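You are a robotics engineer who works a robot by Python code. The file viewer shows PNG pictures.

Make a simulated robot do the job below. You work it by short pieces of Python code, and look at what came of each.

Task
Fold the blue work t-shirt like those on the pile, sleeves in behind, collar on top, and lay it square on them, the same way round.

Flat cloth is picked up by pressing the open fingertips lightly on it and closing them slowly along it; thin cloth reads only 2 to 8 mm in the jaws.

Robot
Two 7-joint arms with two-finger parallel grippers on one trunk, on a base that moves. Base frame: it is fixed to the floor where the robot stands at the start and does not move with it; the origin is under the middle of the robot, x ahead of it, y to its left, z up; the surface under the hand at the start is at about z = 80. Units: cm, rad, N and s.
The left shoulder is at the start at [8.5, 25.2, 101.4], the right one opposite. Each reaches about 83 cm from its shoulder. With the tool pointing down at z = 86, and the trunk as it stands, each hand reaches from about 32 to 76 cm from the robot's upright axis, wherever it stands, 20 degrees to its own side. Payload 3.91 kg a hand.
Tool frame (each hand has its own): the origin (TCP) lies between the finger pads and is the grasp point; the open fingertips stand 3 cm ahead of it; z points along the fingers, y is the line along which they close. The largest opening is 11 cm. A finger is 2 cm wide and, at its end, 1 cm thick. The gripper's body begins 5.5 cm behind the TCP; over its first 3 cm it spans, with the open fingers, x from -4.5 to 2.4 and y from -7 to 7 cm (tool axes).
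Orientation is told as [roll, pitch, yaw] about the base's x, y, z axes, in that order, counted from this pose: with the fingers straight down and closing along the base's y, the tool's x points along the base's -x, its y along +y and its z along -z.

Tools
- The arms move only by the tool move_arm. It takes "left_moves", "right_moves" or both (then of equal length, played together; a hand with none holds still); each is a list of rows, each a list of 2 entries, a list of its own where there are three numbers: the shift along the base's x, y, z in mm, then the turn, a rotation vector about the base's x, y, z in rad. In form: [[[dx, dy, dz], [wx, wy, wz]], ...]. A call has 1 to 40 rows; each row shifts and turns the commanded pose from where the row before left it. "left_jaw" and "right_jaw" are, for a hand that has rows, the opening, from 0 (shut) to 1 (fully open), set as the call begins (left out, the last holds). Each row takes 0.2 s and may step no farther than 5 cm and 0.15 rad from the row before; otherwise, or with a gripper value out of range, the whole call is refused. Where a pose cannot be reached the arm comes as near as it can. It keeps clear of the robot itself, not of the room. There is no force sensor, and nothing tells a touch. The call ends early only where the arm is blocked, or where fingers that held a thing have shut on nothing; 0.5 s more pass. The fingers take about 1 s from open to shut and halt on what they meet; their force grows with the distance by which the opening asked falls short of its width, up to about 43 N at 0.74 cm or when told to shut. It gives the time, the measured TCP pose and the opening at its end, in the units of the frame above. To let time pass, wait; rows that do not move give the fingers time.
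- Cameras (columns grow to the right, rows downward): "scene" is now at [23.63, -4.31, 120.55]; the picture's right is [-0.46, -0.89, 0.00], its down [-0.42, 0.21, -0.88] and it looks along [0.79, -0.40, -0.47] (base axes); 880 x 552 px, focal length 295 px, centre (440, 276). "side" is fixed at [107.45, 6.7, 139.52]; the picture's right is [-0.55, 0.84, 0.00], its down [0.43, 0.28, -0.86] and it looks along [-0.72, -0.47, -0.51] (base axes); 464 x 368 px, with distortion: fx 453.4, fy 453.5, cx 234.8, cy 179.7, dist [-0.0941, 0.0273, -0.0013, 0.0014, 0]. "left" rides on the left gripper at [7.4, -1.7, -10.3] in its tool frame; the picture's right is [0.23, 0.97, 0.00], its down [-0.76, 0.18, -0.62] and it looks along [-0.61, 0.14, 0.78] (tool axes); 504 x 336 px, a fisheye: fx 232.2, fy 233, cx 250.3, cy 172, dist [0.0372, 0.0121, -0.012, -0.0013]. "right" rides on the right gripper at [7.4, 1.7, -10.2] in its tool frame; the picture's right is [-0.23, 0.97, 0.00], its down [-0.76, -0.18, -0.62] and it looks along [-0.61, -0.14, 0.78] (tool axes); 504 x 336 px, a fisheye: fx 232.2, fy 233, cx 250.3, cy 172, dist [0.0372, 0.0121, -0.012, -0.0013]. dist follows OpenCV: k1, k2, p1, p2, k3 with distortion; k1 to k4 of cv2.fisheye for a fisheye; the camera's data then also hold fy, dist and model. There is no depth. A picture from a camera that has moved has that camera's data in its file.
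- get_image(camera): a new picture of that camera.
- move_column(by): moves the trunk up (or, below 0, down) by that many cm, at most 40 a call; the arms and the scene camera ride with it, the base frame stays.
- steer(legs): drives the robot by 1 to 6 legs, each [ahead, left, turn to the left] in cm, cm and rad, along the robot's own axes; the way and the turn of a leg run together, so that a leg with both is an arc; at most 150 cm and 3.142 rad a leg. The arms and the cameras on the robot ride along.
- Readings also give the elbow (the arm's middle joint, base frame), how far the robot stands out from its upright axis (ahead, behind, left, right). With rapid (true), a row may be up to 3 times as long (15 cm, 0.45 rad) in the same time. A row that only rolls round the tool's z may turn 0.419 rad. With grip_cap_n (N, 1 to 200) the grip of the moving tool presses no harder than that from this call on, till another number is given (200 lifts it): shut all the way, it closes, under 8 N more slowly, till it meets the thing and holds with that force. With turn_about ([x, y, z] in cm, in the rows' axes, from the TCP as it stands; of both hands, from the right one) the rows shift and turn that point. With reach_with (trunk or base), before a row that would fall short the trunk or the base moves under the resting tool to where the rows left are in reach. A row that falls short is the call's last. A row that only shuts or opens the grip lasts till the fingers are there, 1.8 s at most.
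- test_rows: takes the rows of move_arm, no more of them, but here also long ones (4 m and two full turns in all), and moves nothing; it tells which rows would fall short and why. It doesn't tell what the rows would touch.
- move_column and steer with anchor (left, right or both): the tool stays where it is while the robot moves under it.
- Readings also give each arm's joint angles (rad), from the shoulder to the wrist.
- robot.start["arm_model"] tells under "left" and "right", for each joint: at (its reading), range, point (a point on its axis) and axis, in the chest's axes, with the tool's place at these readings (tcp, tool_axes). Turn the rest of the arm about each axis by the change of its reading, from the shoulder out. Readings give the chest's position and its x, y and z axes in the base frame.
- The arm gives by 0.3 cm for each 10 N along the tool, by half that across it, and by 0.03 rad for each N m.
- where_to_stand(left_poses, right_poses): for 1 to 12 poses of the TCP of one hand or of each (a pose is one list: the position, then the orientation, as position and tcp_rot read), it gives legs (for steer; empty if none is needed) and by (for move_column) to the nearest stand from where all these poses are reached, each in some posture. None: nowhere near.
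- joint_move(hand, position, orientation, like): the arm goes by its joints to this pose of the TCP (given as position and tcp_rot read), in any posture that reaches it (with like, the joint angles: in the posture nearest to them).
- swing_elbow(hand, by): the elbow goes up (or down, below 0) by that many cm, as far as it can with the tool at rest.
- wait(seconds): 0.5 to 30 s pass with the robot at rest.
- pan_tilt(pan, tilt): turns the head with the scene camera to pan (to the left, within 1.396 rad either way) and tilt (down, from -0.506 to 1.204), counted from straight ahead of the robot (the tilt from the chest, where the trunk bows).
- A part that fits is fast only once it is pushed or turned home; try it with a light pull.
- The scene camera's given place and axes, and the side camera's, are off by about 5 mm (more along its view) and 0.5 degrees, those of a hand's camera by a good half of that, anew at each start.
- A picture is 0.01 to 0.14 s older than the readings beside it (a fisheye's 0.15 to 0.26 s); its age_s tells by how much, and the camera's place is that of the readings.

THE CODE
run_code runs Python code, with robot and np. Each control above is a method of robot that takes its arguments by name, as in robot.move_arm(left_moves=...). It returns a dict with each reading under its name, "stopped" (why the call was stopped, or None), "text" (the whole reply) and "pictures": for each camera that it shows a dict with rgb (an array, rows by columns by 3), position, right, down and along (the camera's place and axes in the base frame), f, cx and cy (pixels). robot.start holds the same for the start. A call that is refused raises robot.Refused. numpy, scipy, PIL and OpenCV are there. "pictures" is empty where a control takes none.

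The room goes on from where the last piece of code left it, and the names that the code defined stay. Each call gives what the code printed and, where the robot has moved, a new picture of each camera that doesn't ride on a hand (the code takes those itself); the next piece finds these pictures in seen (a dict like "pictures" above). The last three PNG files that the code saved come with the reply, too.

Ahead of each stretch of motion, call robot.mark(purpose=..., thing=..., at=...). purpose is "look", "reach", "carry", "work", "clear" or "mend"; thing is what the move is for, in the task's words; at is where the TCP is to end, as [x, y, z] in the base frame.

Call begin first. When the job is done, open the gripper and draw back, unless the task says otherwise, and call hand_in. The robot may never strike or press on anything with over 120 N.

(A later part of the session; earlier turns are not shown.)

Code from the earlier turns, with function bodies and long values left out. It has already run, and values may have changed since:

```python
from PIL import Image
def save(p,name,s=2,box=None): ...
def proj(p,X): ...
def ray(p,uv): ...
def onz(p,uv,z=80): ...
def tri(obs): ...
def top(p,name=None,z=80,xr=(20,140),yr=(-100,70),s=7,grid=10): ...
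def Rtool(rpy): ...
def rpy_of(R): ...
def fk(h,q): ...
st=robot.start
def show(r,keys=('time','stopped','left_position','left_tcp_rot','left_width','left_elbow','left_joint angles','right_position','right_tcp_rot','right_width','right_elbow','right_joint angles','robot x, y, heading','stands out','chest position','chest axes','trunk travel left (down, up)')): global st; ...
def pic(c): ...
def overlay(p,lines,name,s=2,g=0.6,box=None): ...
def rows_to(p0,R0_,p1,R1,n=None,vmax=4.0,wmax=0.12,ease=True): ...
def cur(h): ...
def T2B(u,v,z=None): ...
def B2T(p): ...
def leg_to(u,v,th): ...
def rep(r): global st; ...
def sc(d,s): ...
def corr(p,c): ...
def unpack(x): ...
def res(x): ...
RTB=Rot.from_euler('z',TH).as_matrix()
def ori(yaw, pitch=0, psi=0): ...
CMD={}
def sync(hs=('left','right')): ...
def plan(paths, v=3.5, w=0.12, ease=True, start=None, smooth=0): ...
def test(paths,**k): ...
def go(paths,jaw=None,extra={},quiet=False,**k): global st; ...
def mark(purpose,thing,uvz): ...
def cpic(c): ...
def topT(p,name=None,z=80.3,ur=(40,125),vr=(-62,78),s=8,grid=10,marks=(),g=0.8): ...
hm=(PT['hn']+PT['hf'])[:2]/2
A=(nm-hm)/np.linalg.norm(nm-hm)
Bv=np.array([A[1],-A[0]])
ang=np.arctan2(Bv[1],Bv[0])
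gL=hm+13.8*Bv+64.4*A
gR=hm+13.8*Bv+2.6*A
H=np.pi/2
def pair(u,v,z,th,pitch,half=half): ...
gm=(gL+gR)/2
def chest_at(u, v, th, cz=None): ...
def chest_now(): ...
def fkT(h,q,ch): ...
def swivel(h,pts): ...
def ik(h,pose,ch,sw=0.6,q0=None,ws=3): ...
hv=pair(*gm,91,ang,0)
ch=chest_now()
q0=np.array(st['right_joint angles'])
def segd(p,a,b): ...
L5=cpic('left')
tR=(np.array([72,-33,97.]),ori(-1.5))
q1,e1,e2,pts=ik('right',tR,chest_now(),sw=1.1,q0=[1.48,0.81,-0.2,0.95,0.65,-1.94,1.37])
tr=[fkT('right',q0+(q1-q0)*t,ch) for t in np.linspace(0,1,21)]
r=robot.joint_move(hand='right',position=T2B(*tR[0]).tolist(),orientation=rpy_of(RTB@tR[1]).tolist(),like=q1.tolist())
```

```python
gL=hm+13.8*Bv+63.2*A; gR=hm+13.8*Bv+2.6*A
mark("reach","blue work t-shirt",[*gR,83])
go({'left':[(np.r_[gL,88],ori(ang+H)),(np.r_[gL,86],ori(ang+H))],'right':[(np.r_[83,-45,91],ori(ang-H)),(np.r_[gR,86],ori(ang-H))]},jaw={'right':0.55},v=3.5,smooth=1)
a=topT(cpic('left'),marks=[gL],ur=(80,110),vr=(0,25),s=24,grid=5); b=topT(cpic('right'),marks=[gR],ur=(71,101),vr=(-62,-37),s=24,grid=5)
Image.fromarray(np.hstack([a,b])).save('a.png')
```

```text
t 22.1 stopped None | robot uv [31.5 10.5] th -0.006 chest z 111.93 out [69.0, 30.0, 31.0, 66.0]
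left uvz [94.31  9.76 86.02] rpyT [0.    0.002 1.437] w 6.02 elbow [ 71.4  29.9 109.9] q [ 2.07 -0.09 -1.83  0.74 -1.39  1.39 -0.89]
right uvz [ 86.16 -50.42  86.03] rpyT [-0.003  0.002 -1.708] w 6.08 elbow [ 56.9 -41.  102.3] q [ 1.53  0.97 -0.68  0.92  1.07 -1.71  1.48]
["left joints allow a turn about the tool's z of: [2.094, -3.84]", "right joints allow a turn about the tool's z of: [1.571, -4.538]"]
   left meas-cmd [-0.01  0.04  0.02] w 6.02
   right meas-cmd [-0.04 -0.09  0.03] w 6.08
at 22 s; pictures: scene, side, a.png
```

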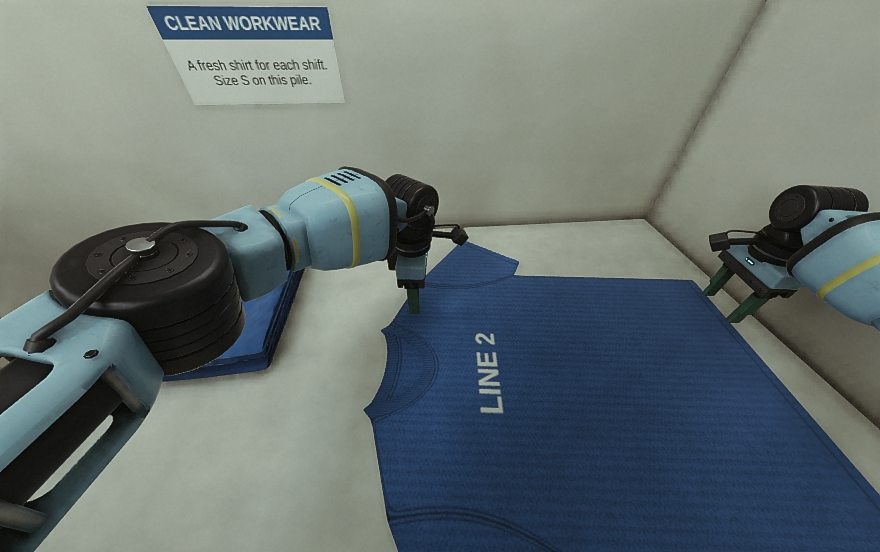

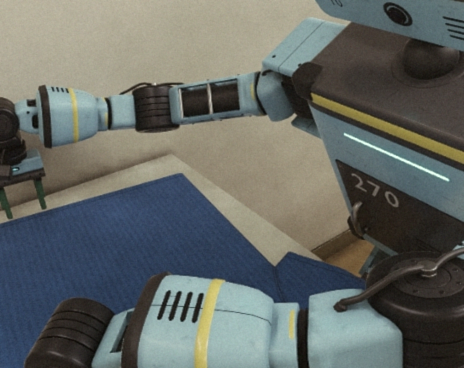

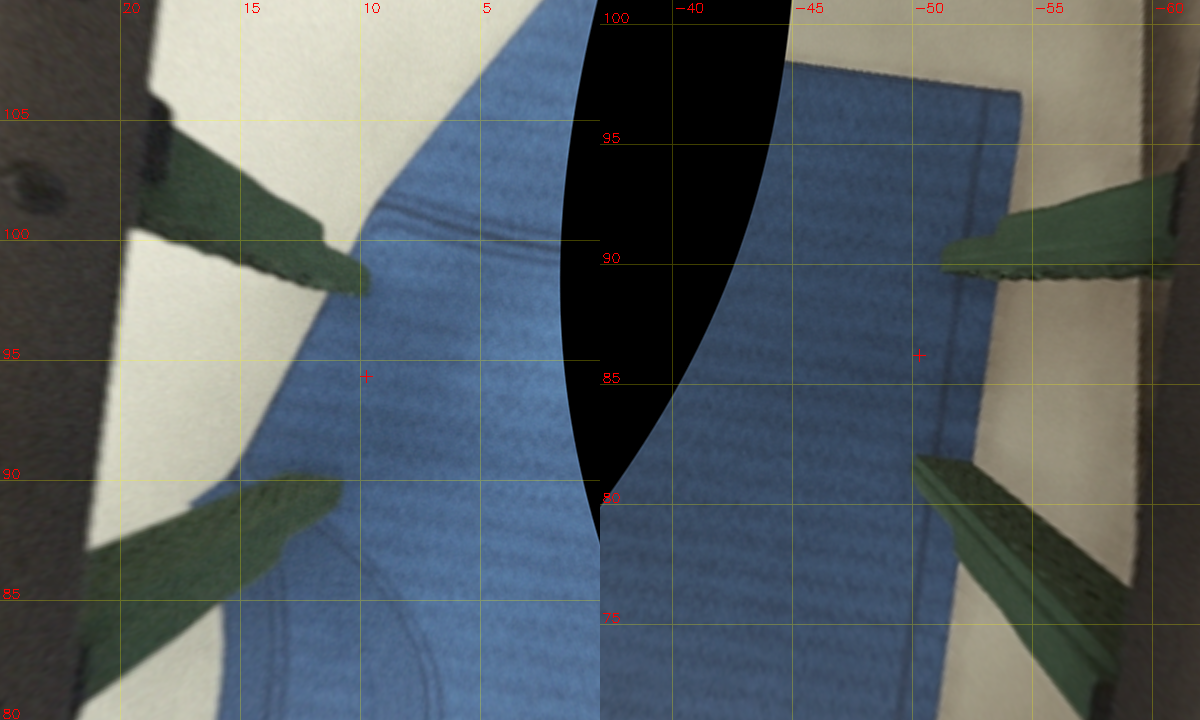

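```python
gR=gR+[0.3,0]
mark("reach","blue work t-shirt",[*gL,83])
go({'left':[(np.r_[gL,83.0],ori(ang+H))],'right':[(np.r_[gR,83.0],ori(ang-H))]},v=1.0,ease=False)
```

```text
t 23.4 stopped None | robot uv [31.5 10.5] th -0.006 chest z 111.94 out [69.0, 30.0, 31.0, 65.0]
left uvz [94.32  9.78 83.29] rpyT [-0.002  0.003  1.437] w 6.02 elbow [ 71.2  29.4 108.3] q [ 2.02 -0.1  -1.84  0.7  -1.4   1.35 -0.91]
right uvz [ 86.45 -50.36  83.12] rpyT [ 0.     0.    -1.708] w 6.08 elbow [ 57.3 -40.3 101.3] q [ 1.5   0.94 -0.68  0.87  1.06 -1.65  1.46]
["left joints allow a turn about the tool's z of: [2.094, -3.84]", "right joints allow a turn about the tool's z of: [1.571, -4.363]"]
   left meas-cmd [0.01 0.05 0.29] w 6.02
   right meas-cmd [-0.05 -0.04  0.12] w 6.08
at 23 s; pictures: scene, side
```

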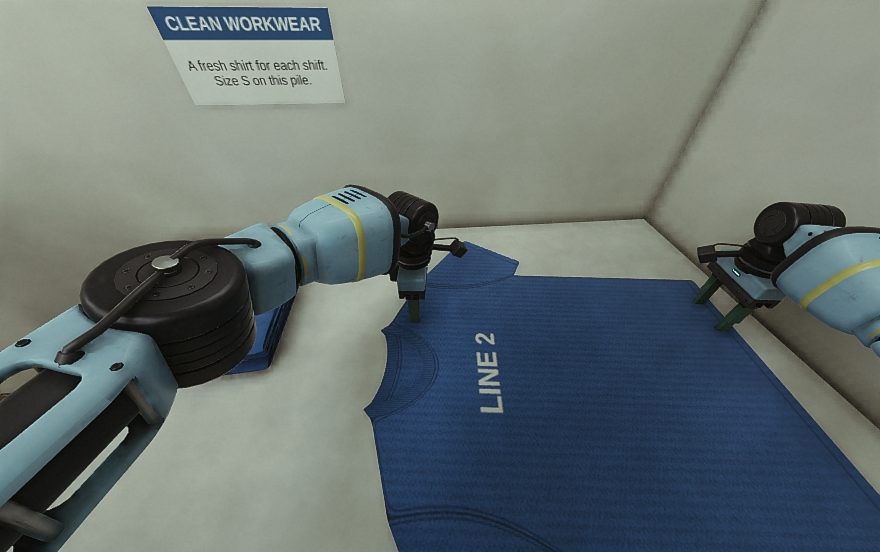

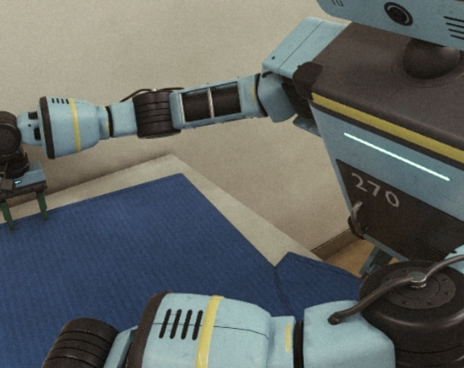

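```python
mark("work","blue work t-shirt",[*gL,83])
def shift(h,d): return (CMD[h][0]+np.array(d,float),CMD[h][1])
r=go({'left':[shift('left',[0,0,0.05])],'right':[shift('right',[0,0,-0.1])]},jaw={'left':0,'right':0},extra=dict(grip_cap_n=7.5),ease=False)
def hands(name='h.png',s=1.6):
    a=np.hstack([pic('left')['rgb'],pic('right')['rgb']]); save((255*(a/255.)**0.7).astype(np.uint8),name,s)
hands()
```

```text
t 24.6 stopped None | robot uv [31.5 10.5] th -0.006 chest z 111.94 out [69.0, 30.0, 31.0, 65.0]
left uvz [94.33  9.74 83.3 ] rpyT [-0.005  0.     1.435] w 4.4 elbow [ 71.2  29.3 108.3] q [ 2.02 -0.11 -1.84  0.7  -1.41  1.35 -0.91]
right uvz [ 86.49 -50.34  83.1 ] rpyT [ 0.003  0.    -1.708] w 4.34 elbow [ 57.3 -40.3 101.2] q [ 1.49  0.94 -0.68  0.87  1.06 -1.64  1.46]
["left joints allow a turn about the tool's z of: [2.094, -3.84]", "right joints allow a turn about the tool's z of: [1.571, -4.363]"]
   left meas-cmd [0.01 0.01 0.25] w 4.4
   right meas-cmd [-0.01 -0.01  0.2 ] w 4.34
at 25 s; pictures: scene, side, h.png
```

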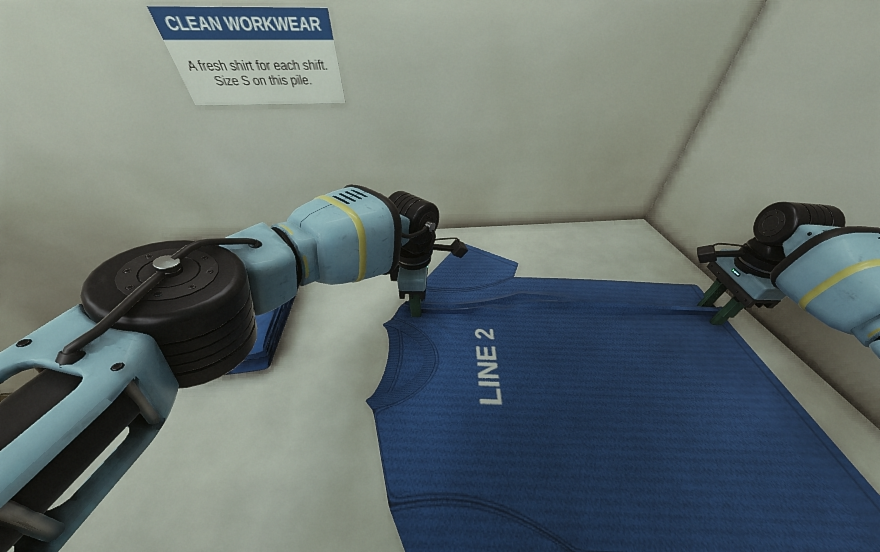

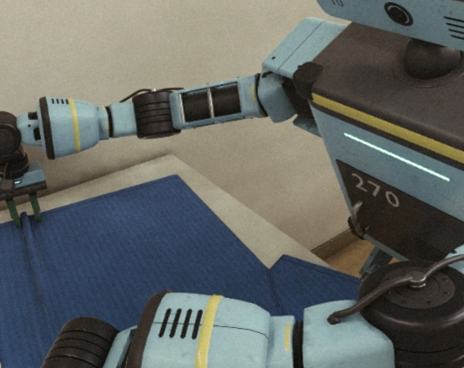

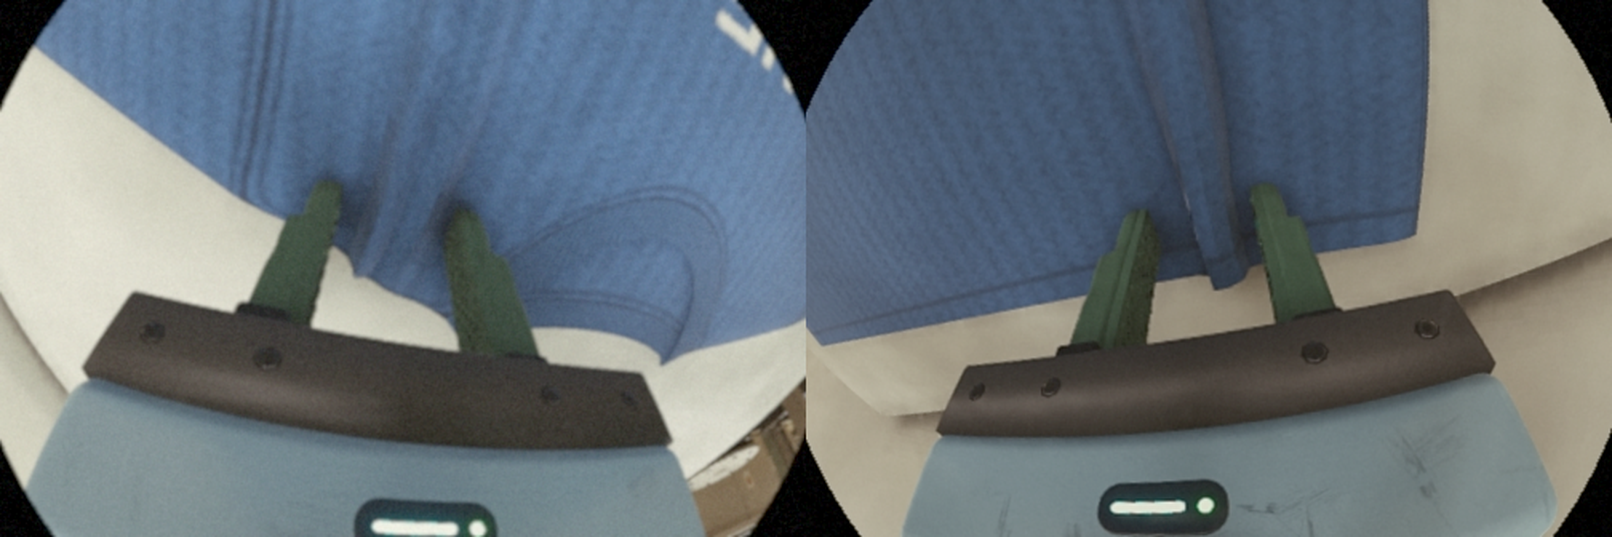

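```python
Z=[[[0,0,0],[0,0,0]]]
def hold(hs,n=1,jaw=None,cap=None):
    global st
    a={h+'_moves':Z*n for h in hs}
    if jaw is not None: a.update({h+'_jaw':jaw for h in hs})
    if cap: a['grip_cap_n']=cap
    st=robot.move_arm(**a); print('t',st['time'],st['stopped'],[(st[h+'_width'],(B2T(st[h+'_position'])-CMD[h][0]).round(2)) for h in hs]); return st
BOTH=('left','right')
hold(BOTH,1,jaw=0)
if max(st['left_width'],st['right_width'])<2.0: hold(BOTH,1,jaw=0,cap=200)
hands()
```

```text
t 27.9 None [(0.59, array([-0.02, -0.04,  0.28])), (0.48, array([-0.05, -0.04,  0.21]))]
t 28.4 None [(0.59, array([-0.01, -0.05,  0.28])), (0.39, array([-0.04, -0.03,  0.21]))]
at 28 s; pictures: scene, side, h.png
```

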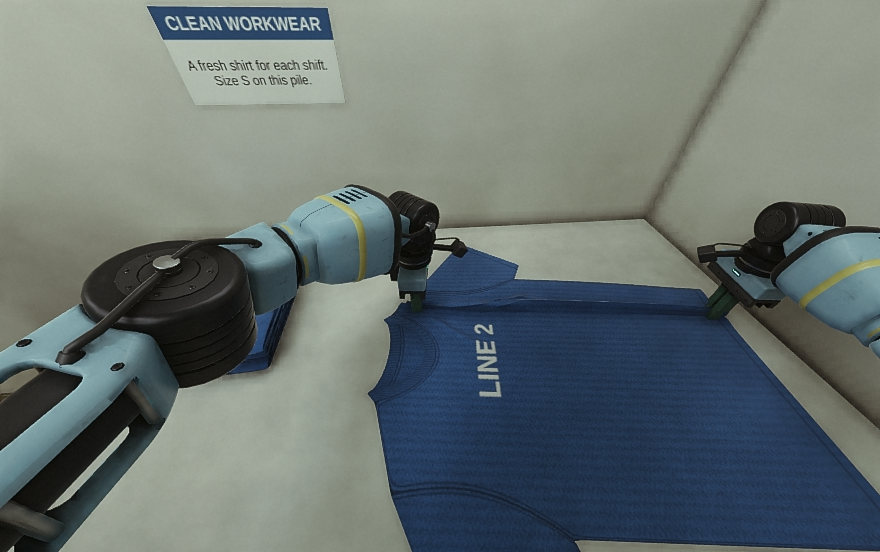

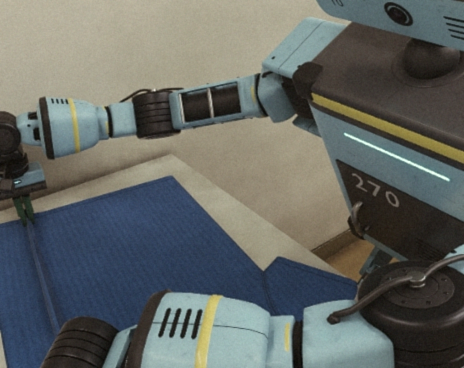

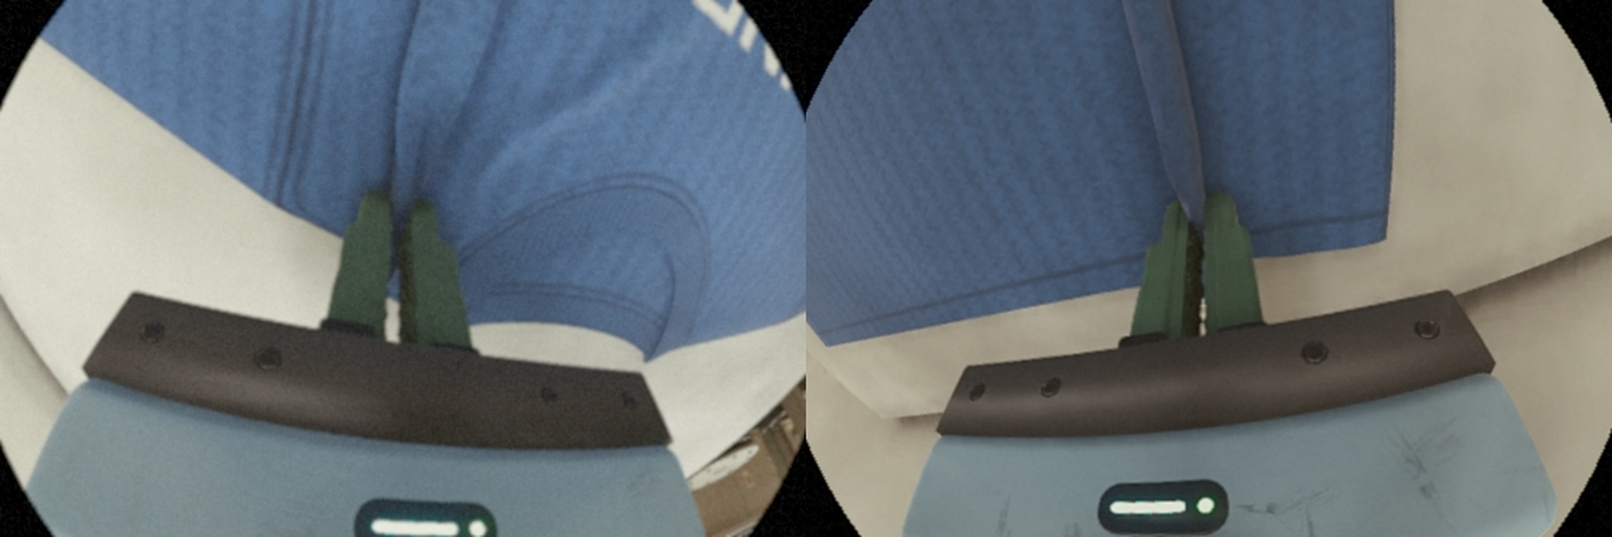

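```python
half=np.linalg.norm(gL-gR)/2-0.05; gm=(gL+gR)/2; print(half,gm)
def pr(u,v,z,th,pitch): return pair(u,v,z,th,pitch,half)
def PP(seq): return {'left':[s[0] for s in seq],'right':[s[1] for s in seq]}
seq=[pr(gm[0],gm[1]+0.5,88,ang,0.05),pr(93,-15,100,-0.09,0.4),pr(96,-11,108,-0.05,0.65)]
r=test(PP(seq))
if 'every row' in r['text']:
    mark("work","blue work t-shirt",[96,19,108])
    go(PP(seq),v=2.5,w=0.1,smooth=1)
    hands()
```

```text
30.230271401048768 [ 90.40986207 -20.29990677]
3 rows: every row is in reach
t 31.7 stopped None | robot uv [31.5 10.5] th -0.006 chest z 111.93 out [69.0, 30.0, 42.0, 60.0]
left uvz [ 97.6   19.21 108.04] rpyT [-0.652  0.     1.519] w 0.59 elbow [ 68.3  45.1 123.1] q [ 2.49  0.37 -1.81  1.47 -1.76  1.21 -0.45]
right uvz [ 94.51 -41.21 108.  ] rpyT [ 0.65   0.003 -1.625] w 0.39 elbow [ 57.4 -41.7 106. ] q [ 1.69  0.99 -0.53  1.39  1.04 -1.56  1.74]
["left joints allow a turn about the tool's z of: [2.443, -3.491]", "right joints allow a turn about the tool's z of: [2.618, -4.712]"]
   left meas-cmd [0.08 0.02 0.04] w 0.59
   right meas-cmd [ 0.02 -0.02  0.  ] w 0.39
at 33 s; pictures: scene, side, h.png
```

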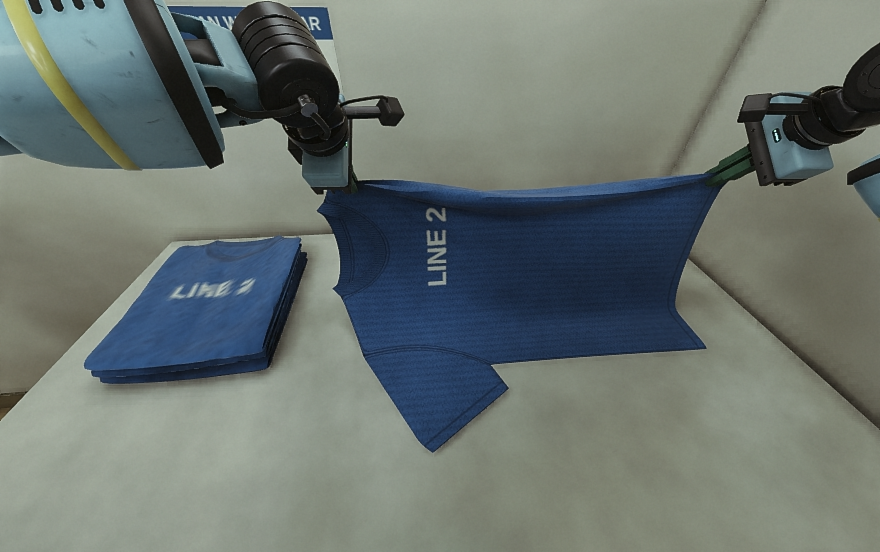

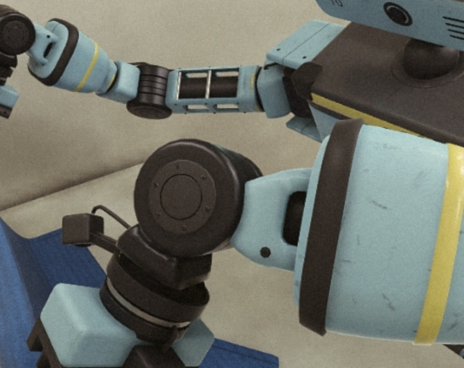

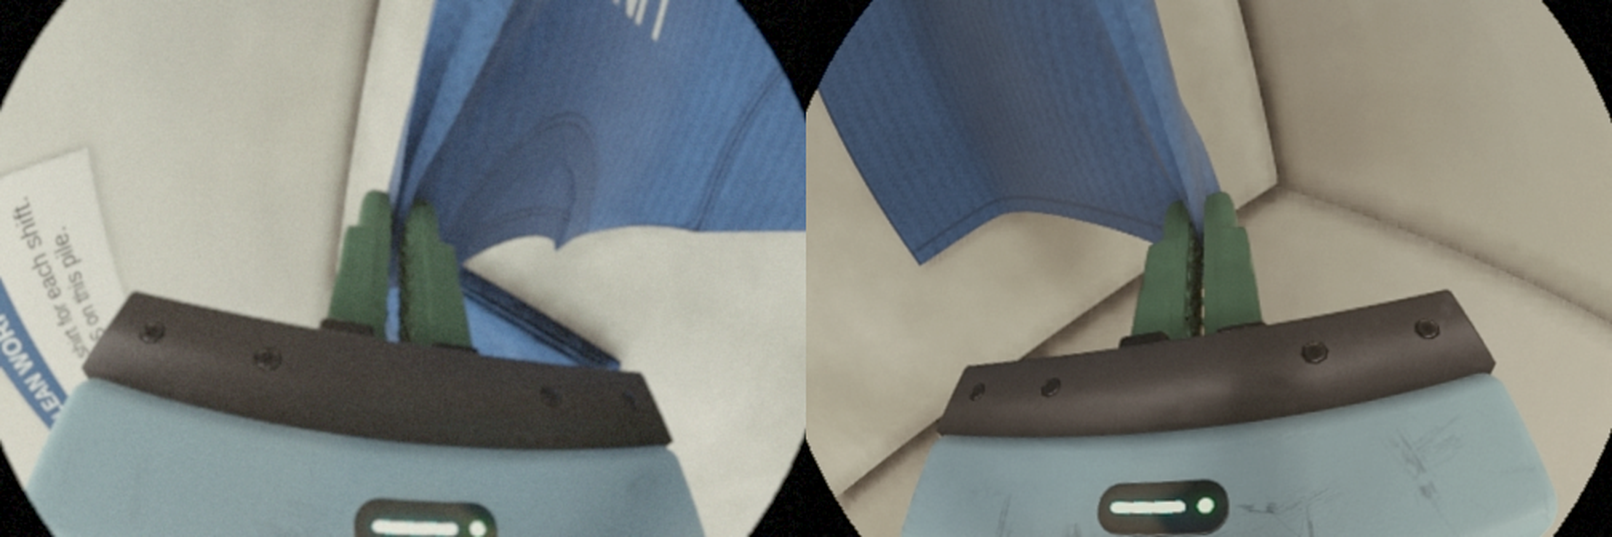

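```python
mark("work","blue work t-shirt",[97,19,122])
r=robot.move_column(by=13.5); rep(r); sync(); print(r['chest position'],r['chest axes'],r['trunk travel left (down, up)'])
up=[pr(101,-9,129,-0.02,0.95),pr(108,-6.5,135.5,0,1.25)]
down=[pr(100,-6.5,128,0,1.05),pr(85,-6.5,112,0,0.8),pr(70,-6.5,95,0,0.65),pr(63,-6.5,86,0,0.6),pr(61,-6.5,84.5,0,0.6)]
test(PP(up+down),v=7)
```

```text
t 35.0 stopped None | robot uv [31.5 10.5] th -0.006 chest z 125.87 out [69.0, 28.0, 38.0, 56.0]
left uvz [ 97.74  19.11 121.11] rpyT [-0.647  0.002  1.521] w 0.56 elbow [ 64.5  41.5 132.8] q [ 1.94  0.26 -1.62  1.14 -1.87  1.24 -0.68]
right uvz [ 94.71 -41.24 121.19] rpyT [ 0.646  0.    -1.621] w 0.39 elbow [ 58.1 -34.8 119.3] q [ 1.37  0.67 -0.26  1.07  0.67 -1.6   1.48]
[32.3, 0.31, 125.87] [[0.9365, -0.3188, -0.146], [0.3223, 0.9466, 0.0003], [0.1381, -0.0473, 0.9893]] [-50.9, 0.6]
13 rows: every row is in reach
at 35 s; pictures: scene, side
```

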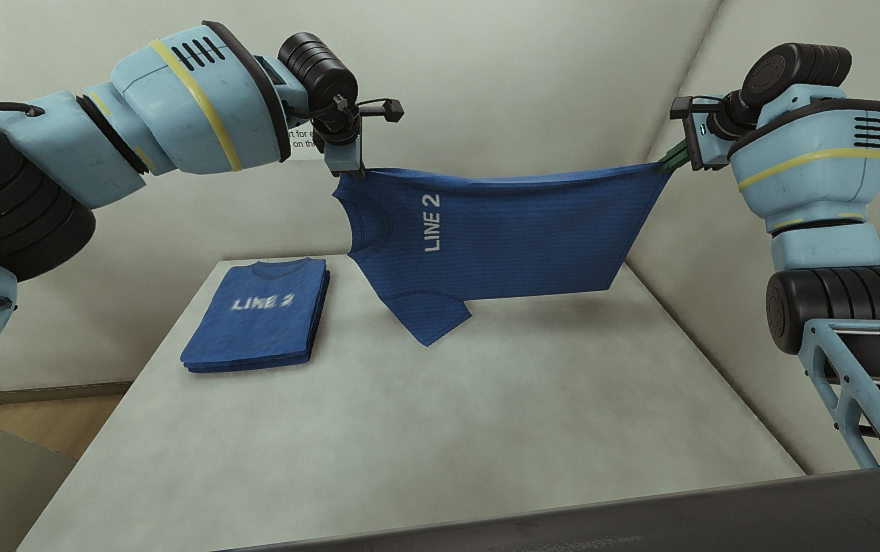

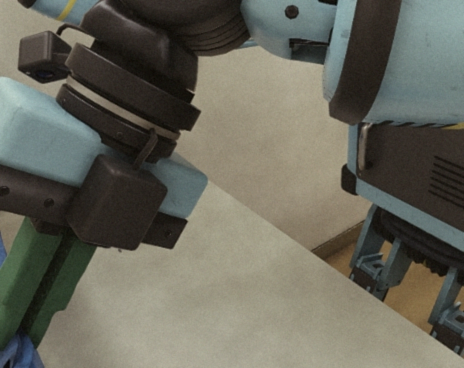

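```python
mark("work","blue work t-shirt",[108,24,135.5])
go(PP(up),v=2.5,w=0.1,smooth=1)
hands()
```

```text
t 38.6 stopped None | robot uv [31.5 10.5] th -0.006 chest z 125.88 out [80.0, 28.0, 36.0, 52.0]
left uvz [107.82  23.77 135.86] rpyT [-1.255 -0.002  1.571] w 0.56 elbow [ 64.1  39.6 135.3] q [ 2.02  0.21 -1.64  0.84 -2.26  0.82 -0.62]
right uvz [107.83 -36.69 135.8 ] rpyT [ 1.25   0.    -1.572] w 0.39 elbow [ 62.8 -27.2 130.2] q [ 1.77  0.41 -0.22  0.44  0.63 -0.86  1.2 ]
["left joints allow a turn about the tool's z of: [2.443, -4.014]", "right joints allow a turn about the tool's z of: [1.92, -4.363]"]
   left meas-cmd [-0.18  0.04  0.36] w 0.56
   right meas-cmd [-0.17  0.04  0.3 ] w 0.39
at 39 s; pictures: scene, side, h.png
```

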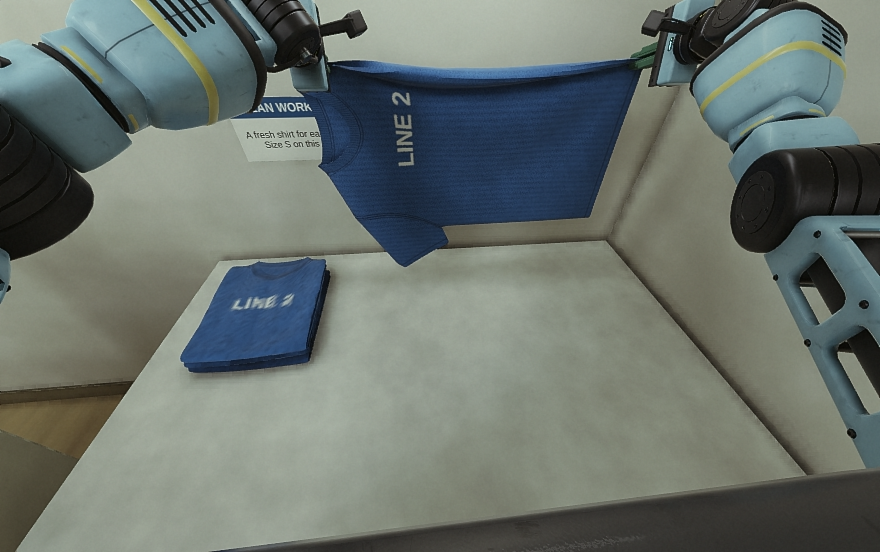

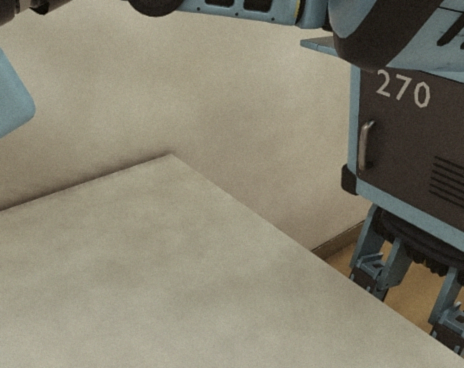

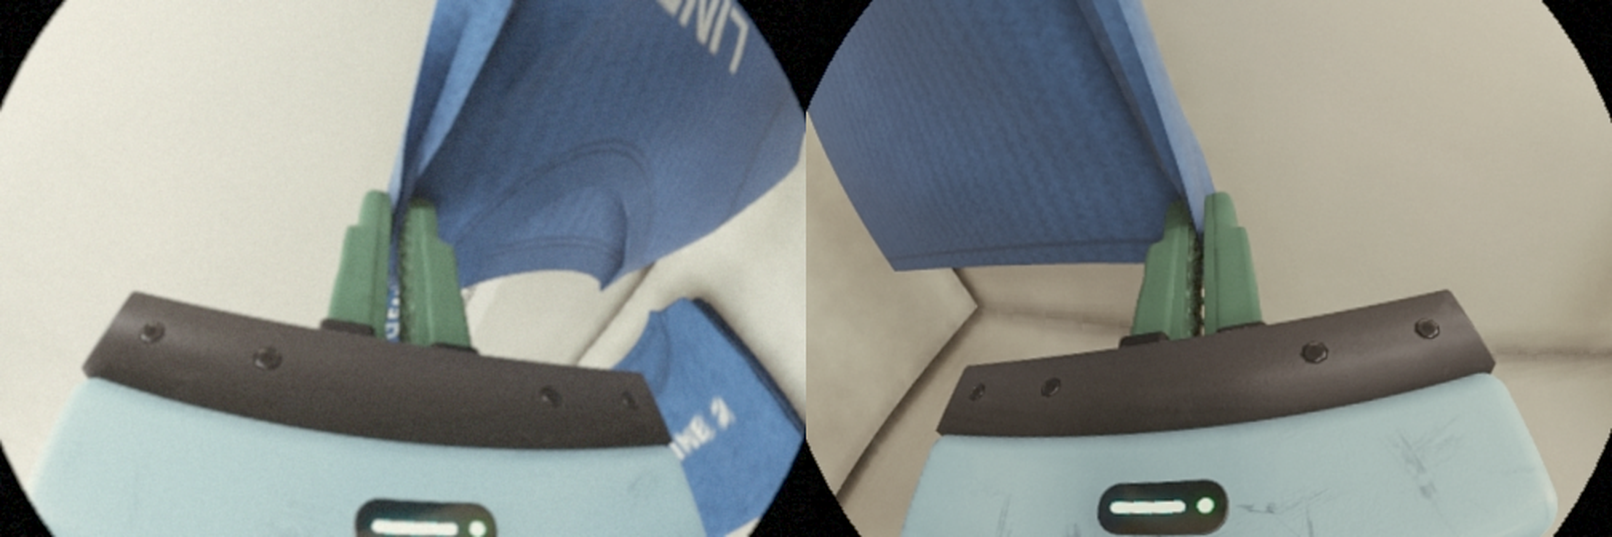

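```python
Sx=cpic('scene')
def onu(p,uv,u):
    d=B2T(ray(p,uv)[0]); o=B2T(p['position']); return o+d*(u-o[0])/d[0]
for u in(110,112,114): print(onu(Sx,(405,267),u).round(1),onu(Sx,(589,217),u).round(1),onu(Sx,(500,75),u).round(1))
```

```text
[110.   13.4  85. ] [110.  -39.6  99.4] [110.   -8.8 133.2]
[112.   13.5  83.2] [112. -41.  98.] [112.   -9.3 132.9]
[114.   13.6  81.5] [114.  -42.5  96.7] [114.   -9.9 132.6]
at 41 s; pictures: none, as the robot has not moved
```

```python
def tip(u,z,p,v=-6.5,th=0): return pr(u-3*np.sin(p),v,z+3*np.cos(p),th,p)
mark("work","blue work t-shirt",[61,24,84.5])
go(PP([tip(110.5,130.5,1.15),tip(105,126.5,1.05),tip(90,112,0.85),tip(77,98.5,0.7)]),v=2.0,w=0.08,smooth=1)
hands()
```

```text
t 47.2 stopped None | robot uv [31.5 10.5] th -0.006 chest z 125.88 out [46.0, 28.0, 50.0, 56.0]
left uvz [ 74.82  23.85 101.16] rpyT [-0.705 -0.005  1.571] w 0.39 elbow [ 60.7  53.5 123.8] q [ 1.68  0.65 -1.88  2.22 -2.51  1.41  0.18]
right uvz [ 74.88 -36.58 101.16] rpyT [ 0.709  0.002 -1.57 ] w 0.39 elbow [ 34.7 -38.4 102.4] q [ 0.13  0.78  0.29  2.03  0.78 -1.38  1.7 ]
["left joints allow a turn about the tool's z of: [3.665, -3.491]", "right joints allow a turn about the tool's z of: [2.793, -5.236]"]
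   left meas-cmd [-0.25  0.12  0.37] w 0.39
   right meas-cmd [-0.19  0.15  0.37] w 0.39
at 48 s; pictures: scene, side, h.png
```

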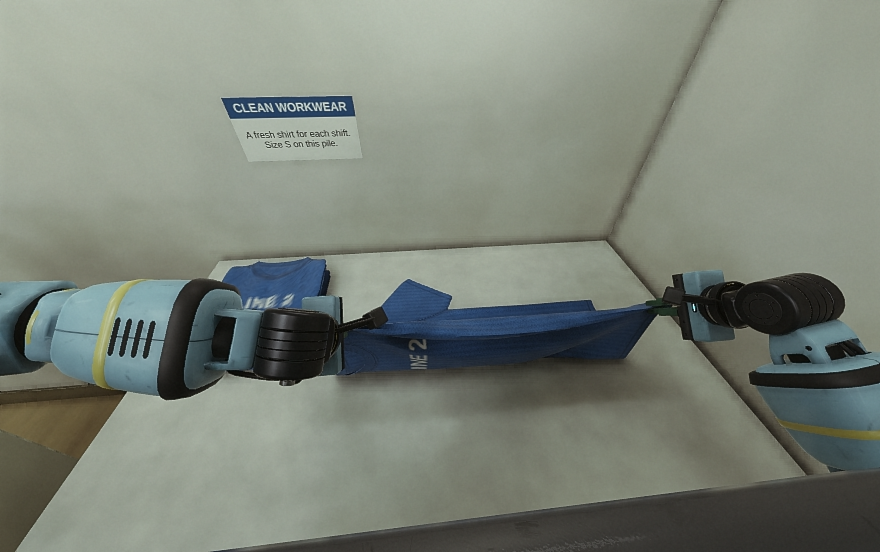

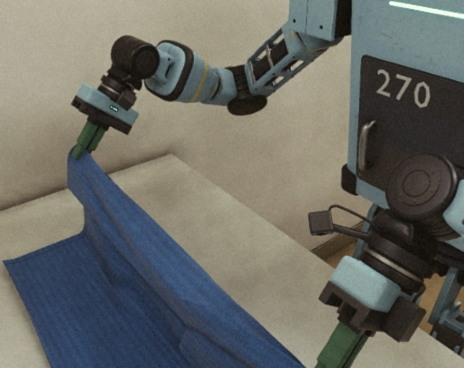

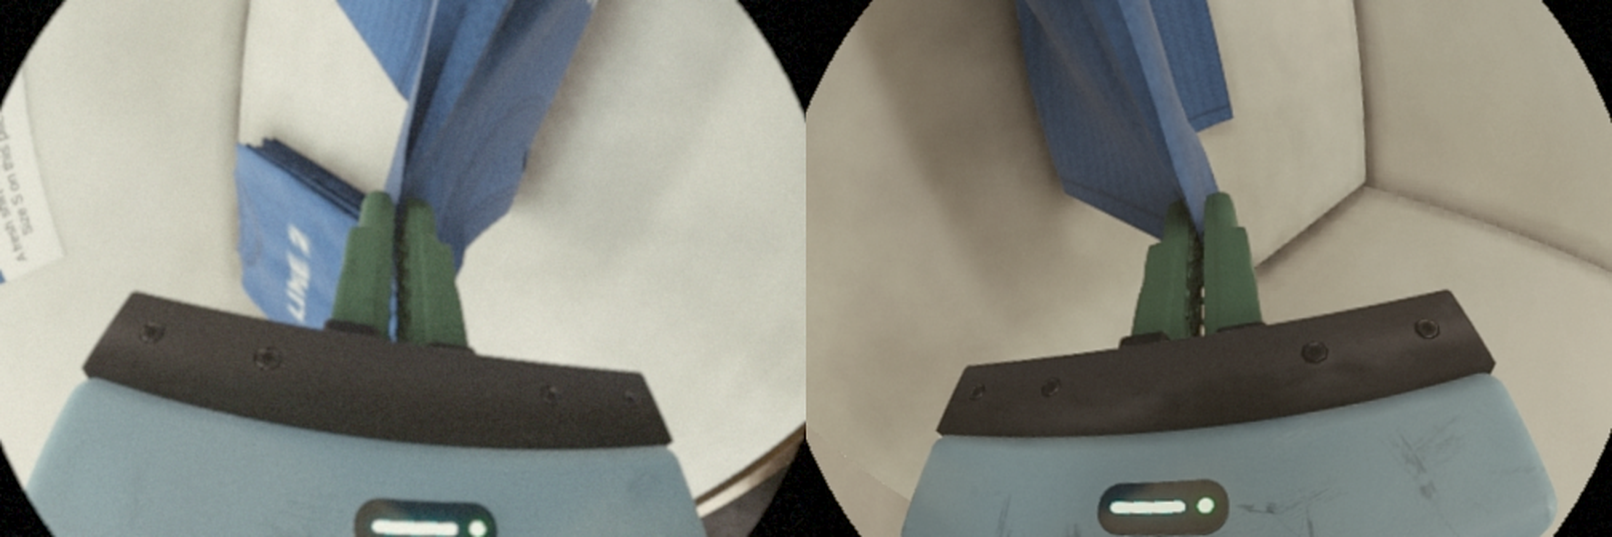

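```python
Sx=cpic('scene'); Dx=cpic('side')
print(B2T(onz(Sx,[(591,300),(409,278),(451,295),(447,309),(625,359)],80.3)).round(1))
print(B2T(onz(Dx,[(3,261),(84,231)],80.3)).round(1))
save(Sx,'a.png',4,(320,260,700,400)); save(Dx,'b.png',3)
sync()
test(PP([tip(70,91,0.65),tip(63,84,0.6),tip(60,82,0.6)]),v=4)
```

```text
[[ 95.5 -40.   80.3]
 [110.   12.5  80.3]
 [101.5   0.4  80.3]
 [ 96.2   2.2  80.3]
 [ 76.1 -39.   80.3]]
[[ 94.6 -40.8  80.3]
 [ 77.6 -40.   80.3]]
6 rows: every row is in reach
at 48 s; pictures: scene, side, a.png, b.png
```

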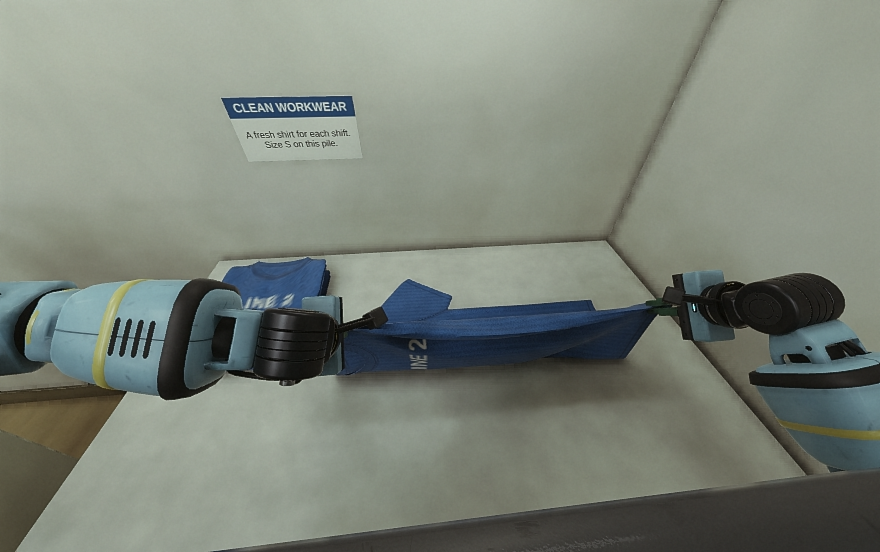

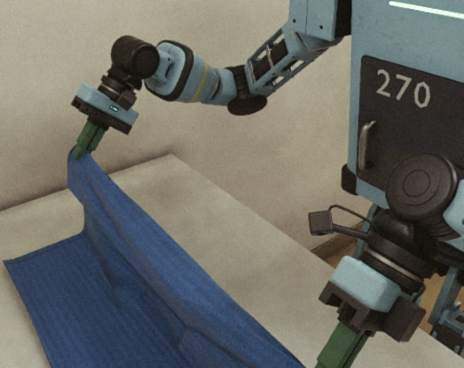

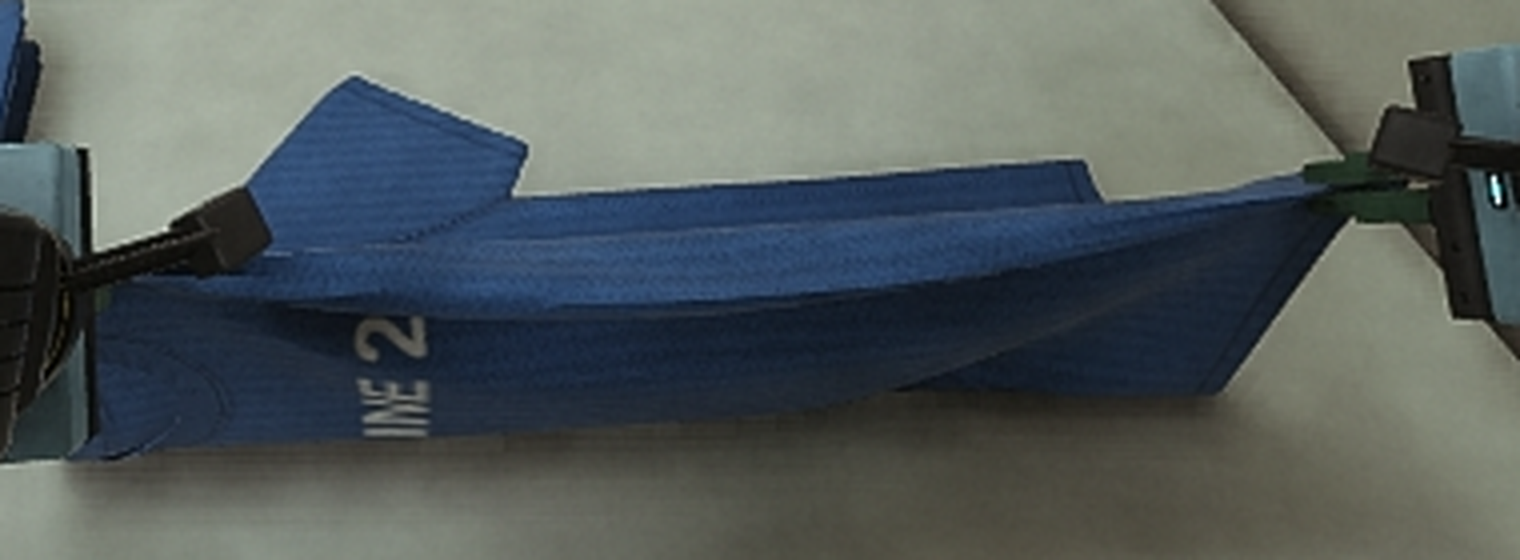

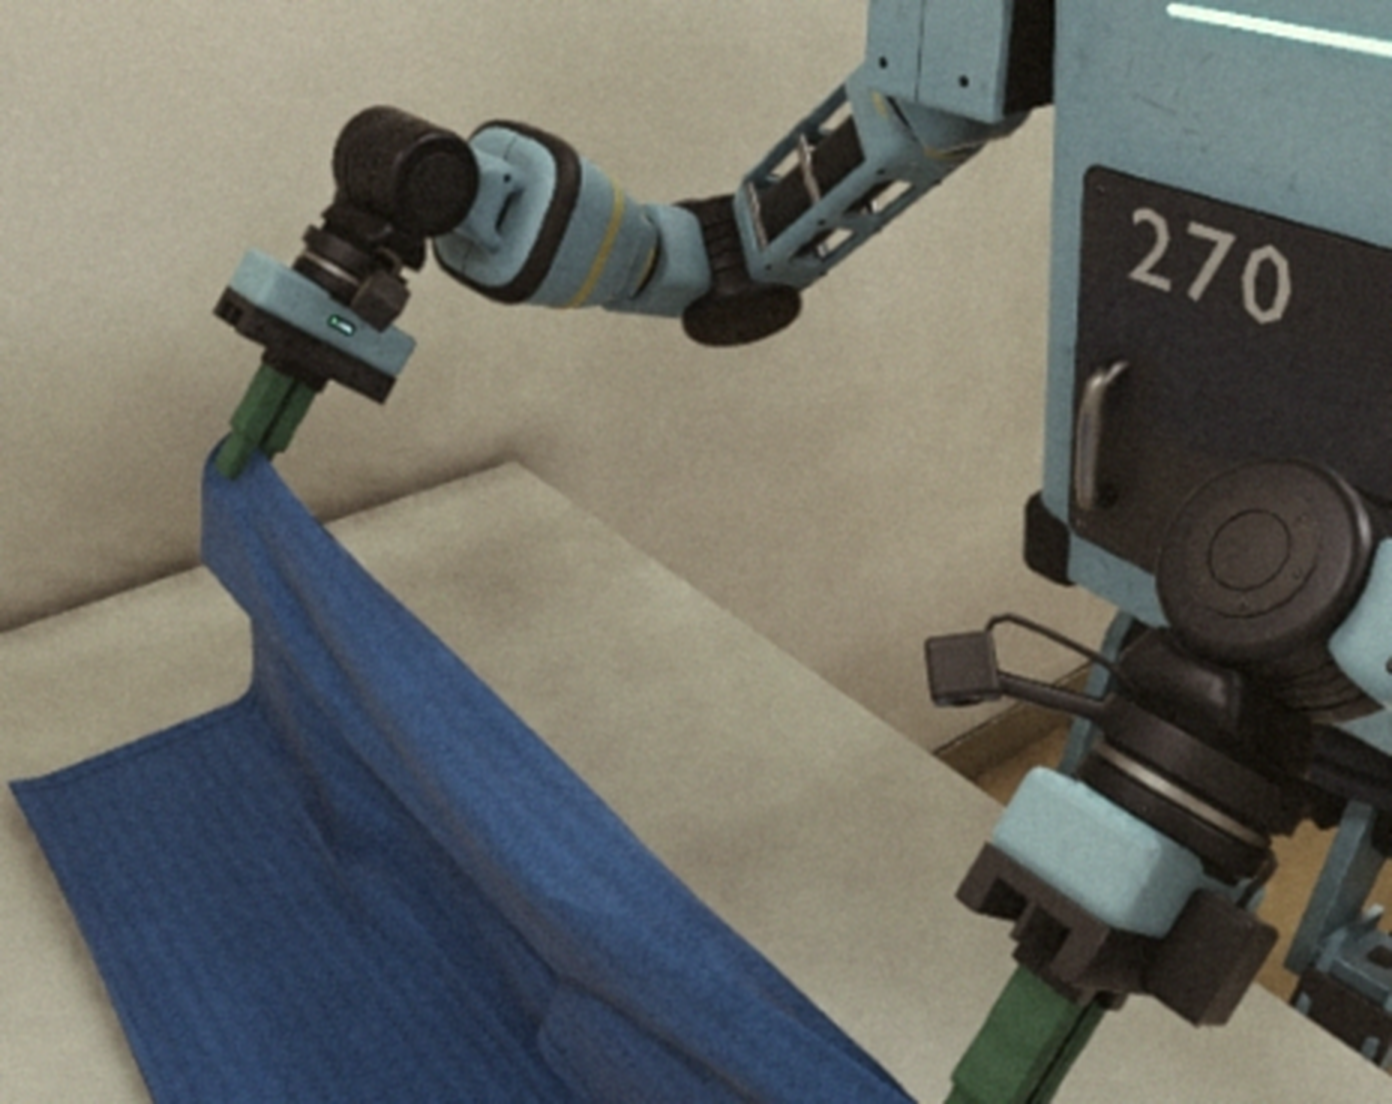

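```python
seq=[tip(71,94,0.65),tip(63.5,86.5,0.55),tip(60,83,0.5),tip(57.5,82,0.5)]
r=test(PP(seq),v=4)
if 'every row' in r['text']:
    mark("work","blue work t-shirt",[56,24,84.6])
    go(PP(seq),v=1.8,w=0.08,smooth=1)
    hands(); Sx=cpic('scene'); topT(Sx,'a.png')
```

```text
7 rows: every row is in reach
t 52.0 stopped None | robot uv [31.5 10.5] th -0.006 chest z 125.81 out [37.0, 28.0, 46.0, 52.0]
left uvz [56.06 23.69 84.65] rpyT [-0.499  0.002  1.571] w 0.36 elbow [ 60.6  48.8 113.1] q [ 1.36  0.47 -2.27  2.34 -2.86  1.54  0.64]
right uvz [ 56.06 -36.79  84.59] rpyT [ 0.49  -0.002 -1.57 ] w 0.39 elbow [ 16.5 -32.2 101.9] q [-0.53  0.52  0.5   2.14  0.74 -1.14  1.47]
["left joints allow a turn about the tool's z of: [4.014, -2.269]", "right joints allow a turn about the tool's z of: [2.269, -5.411]"]
   left meas-cmd [-0.   -0.04  0.02] w 0.36
   right meas-cmd [ 0.   -0.06 -0.04] w 0.39
at 52 s; pictures: scene, side, h.png, a.png
```

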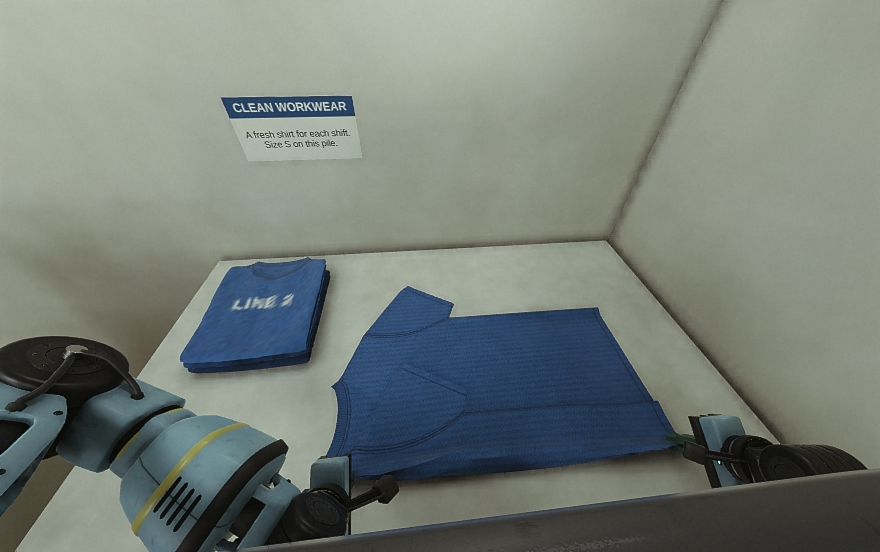

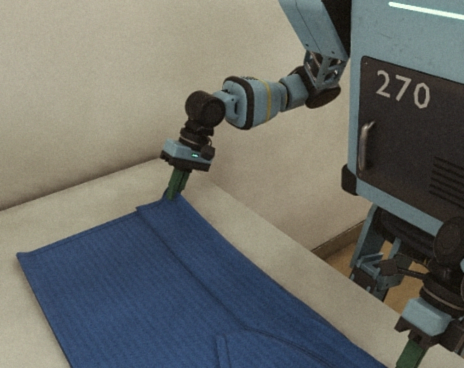

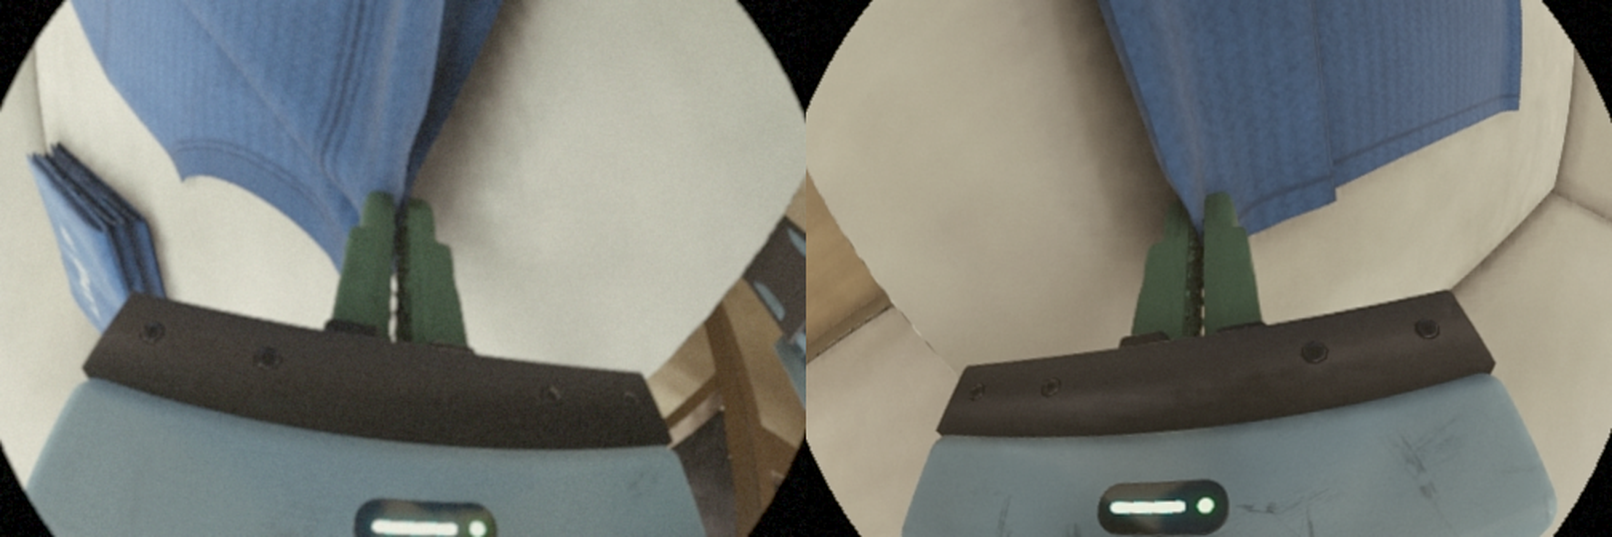

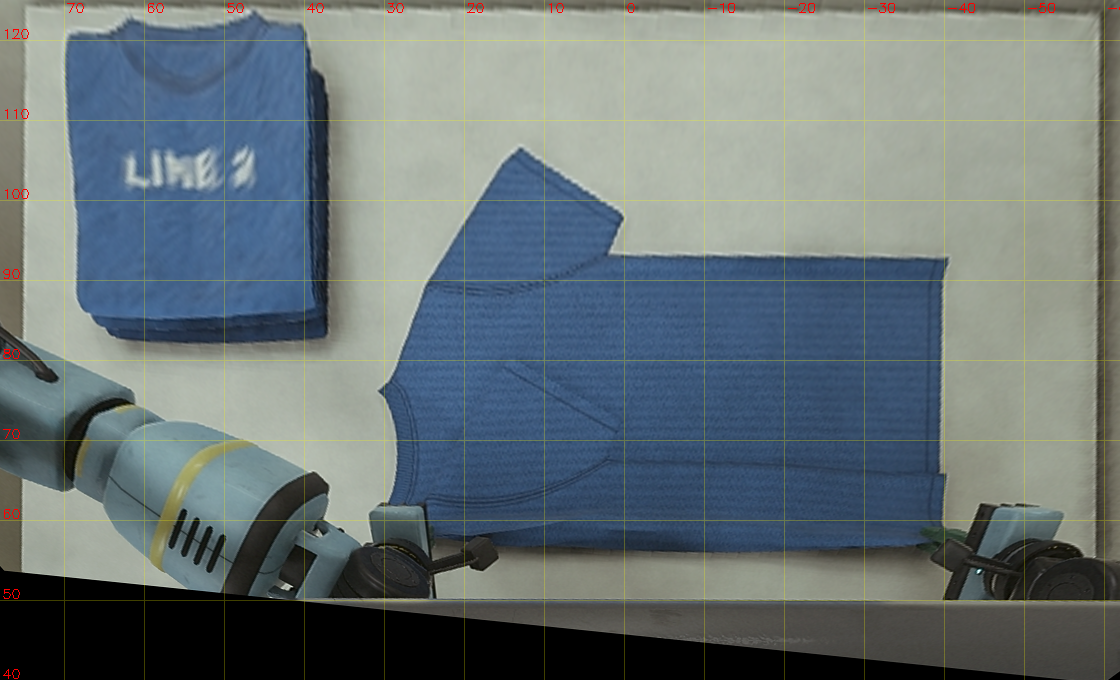

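```python
seq=[tip(57.3,82.1,0.5),tip(55.5,83.5,0.45),tip(55,87,0.35),tip(62,96,0.2)]
r=test(PP(seq),v=4)
if 'every row' in r['text']:
    mark("clear","blue work t-shirt",[61,24,99])
    hold(BOTH,1,jaw=0.25)
    go(PP(seq),v=2.0,w=0.08,smooth=1)
    Sx=cpic('scene'); topT(Sx,'a.png'); save(pic('side'),'b.png',3)
```

```text
5 rows: every row is in reach
t 53.0 None [(2.77, array([-0.02, -0.06,  0.02])), (2.8, array([-0.  , -0.08, -0.04]))]
t 55.6 stopped None | robot uv [31.5 10.5] th -0.006 chest z 125.82 out [36.0, 28.0, 50.0, 61.0]
left uvz [61.43 23.64 98.95] rpyT [-0.201  0.005  1.568] w 2.77 elbow [ 60.8  53.4 125.4] q [ 1.75  0.64 -1.91  2.4  -2.    1.37  0.25]
right uvz [ 61.45 -36.87  98.94] rpyT [ 0.195  0.003 -1.576] w 2.8 elbow [ 29.  -42.9 108.1] q [-0.19  0.98  0.46  2.19  1.07 -1.74  1.86]
["left joints allow a turn about the tool's z of: [3.491, -3.142]", "right joints allow a turn about the tool's z of: [1.222, -5.061]"]
   left meas-cmd [ 0.02 -0.09  0.01] w 2.77
   right meas-cmd [ 0.05 -0.14 -0.  ] w 2.8
at 56 s; pictures: scene, side, a.png, b.png
```

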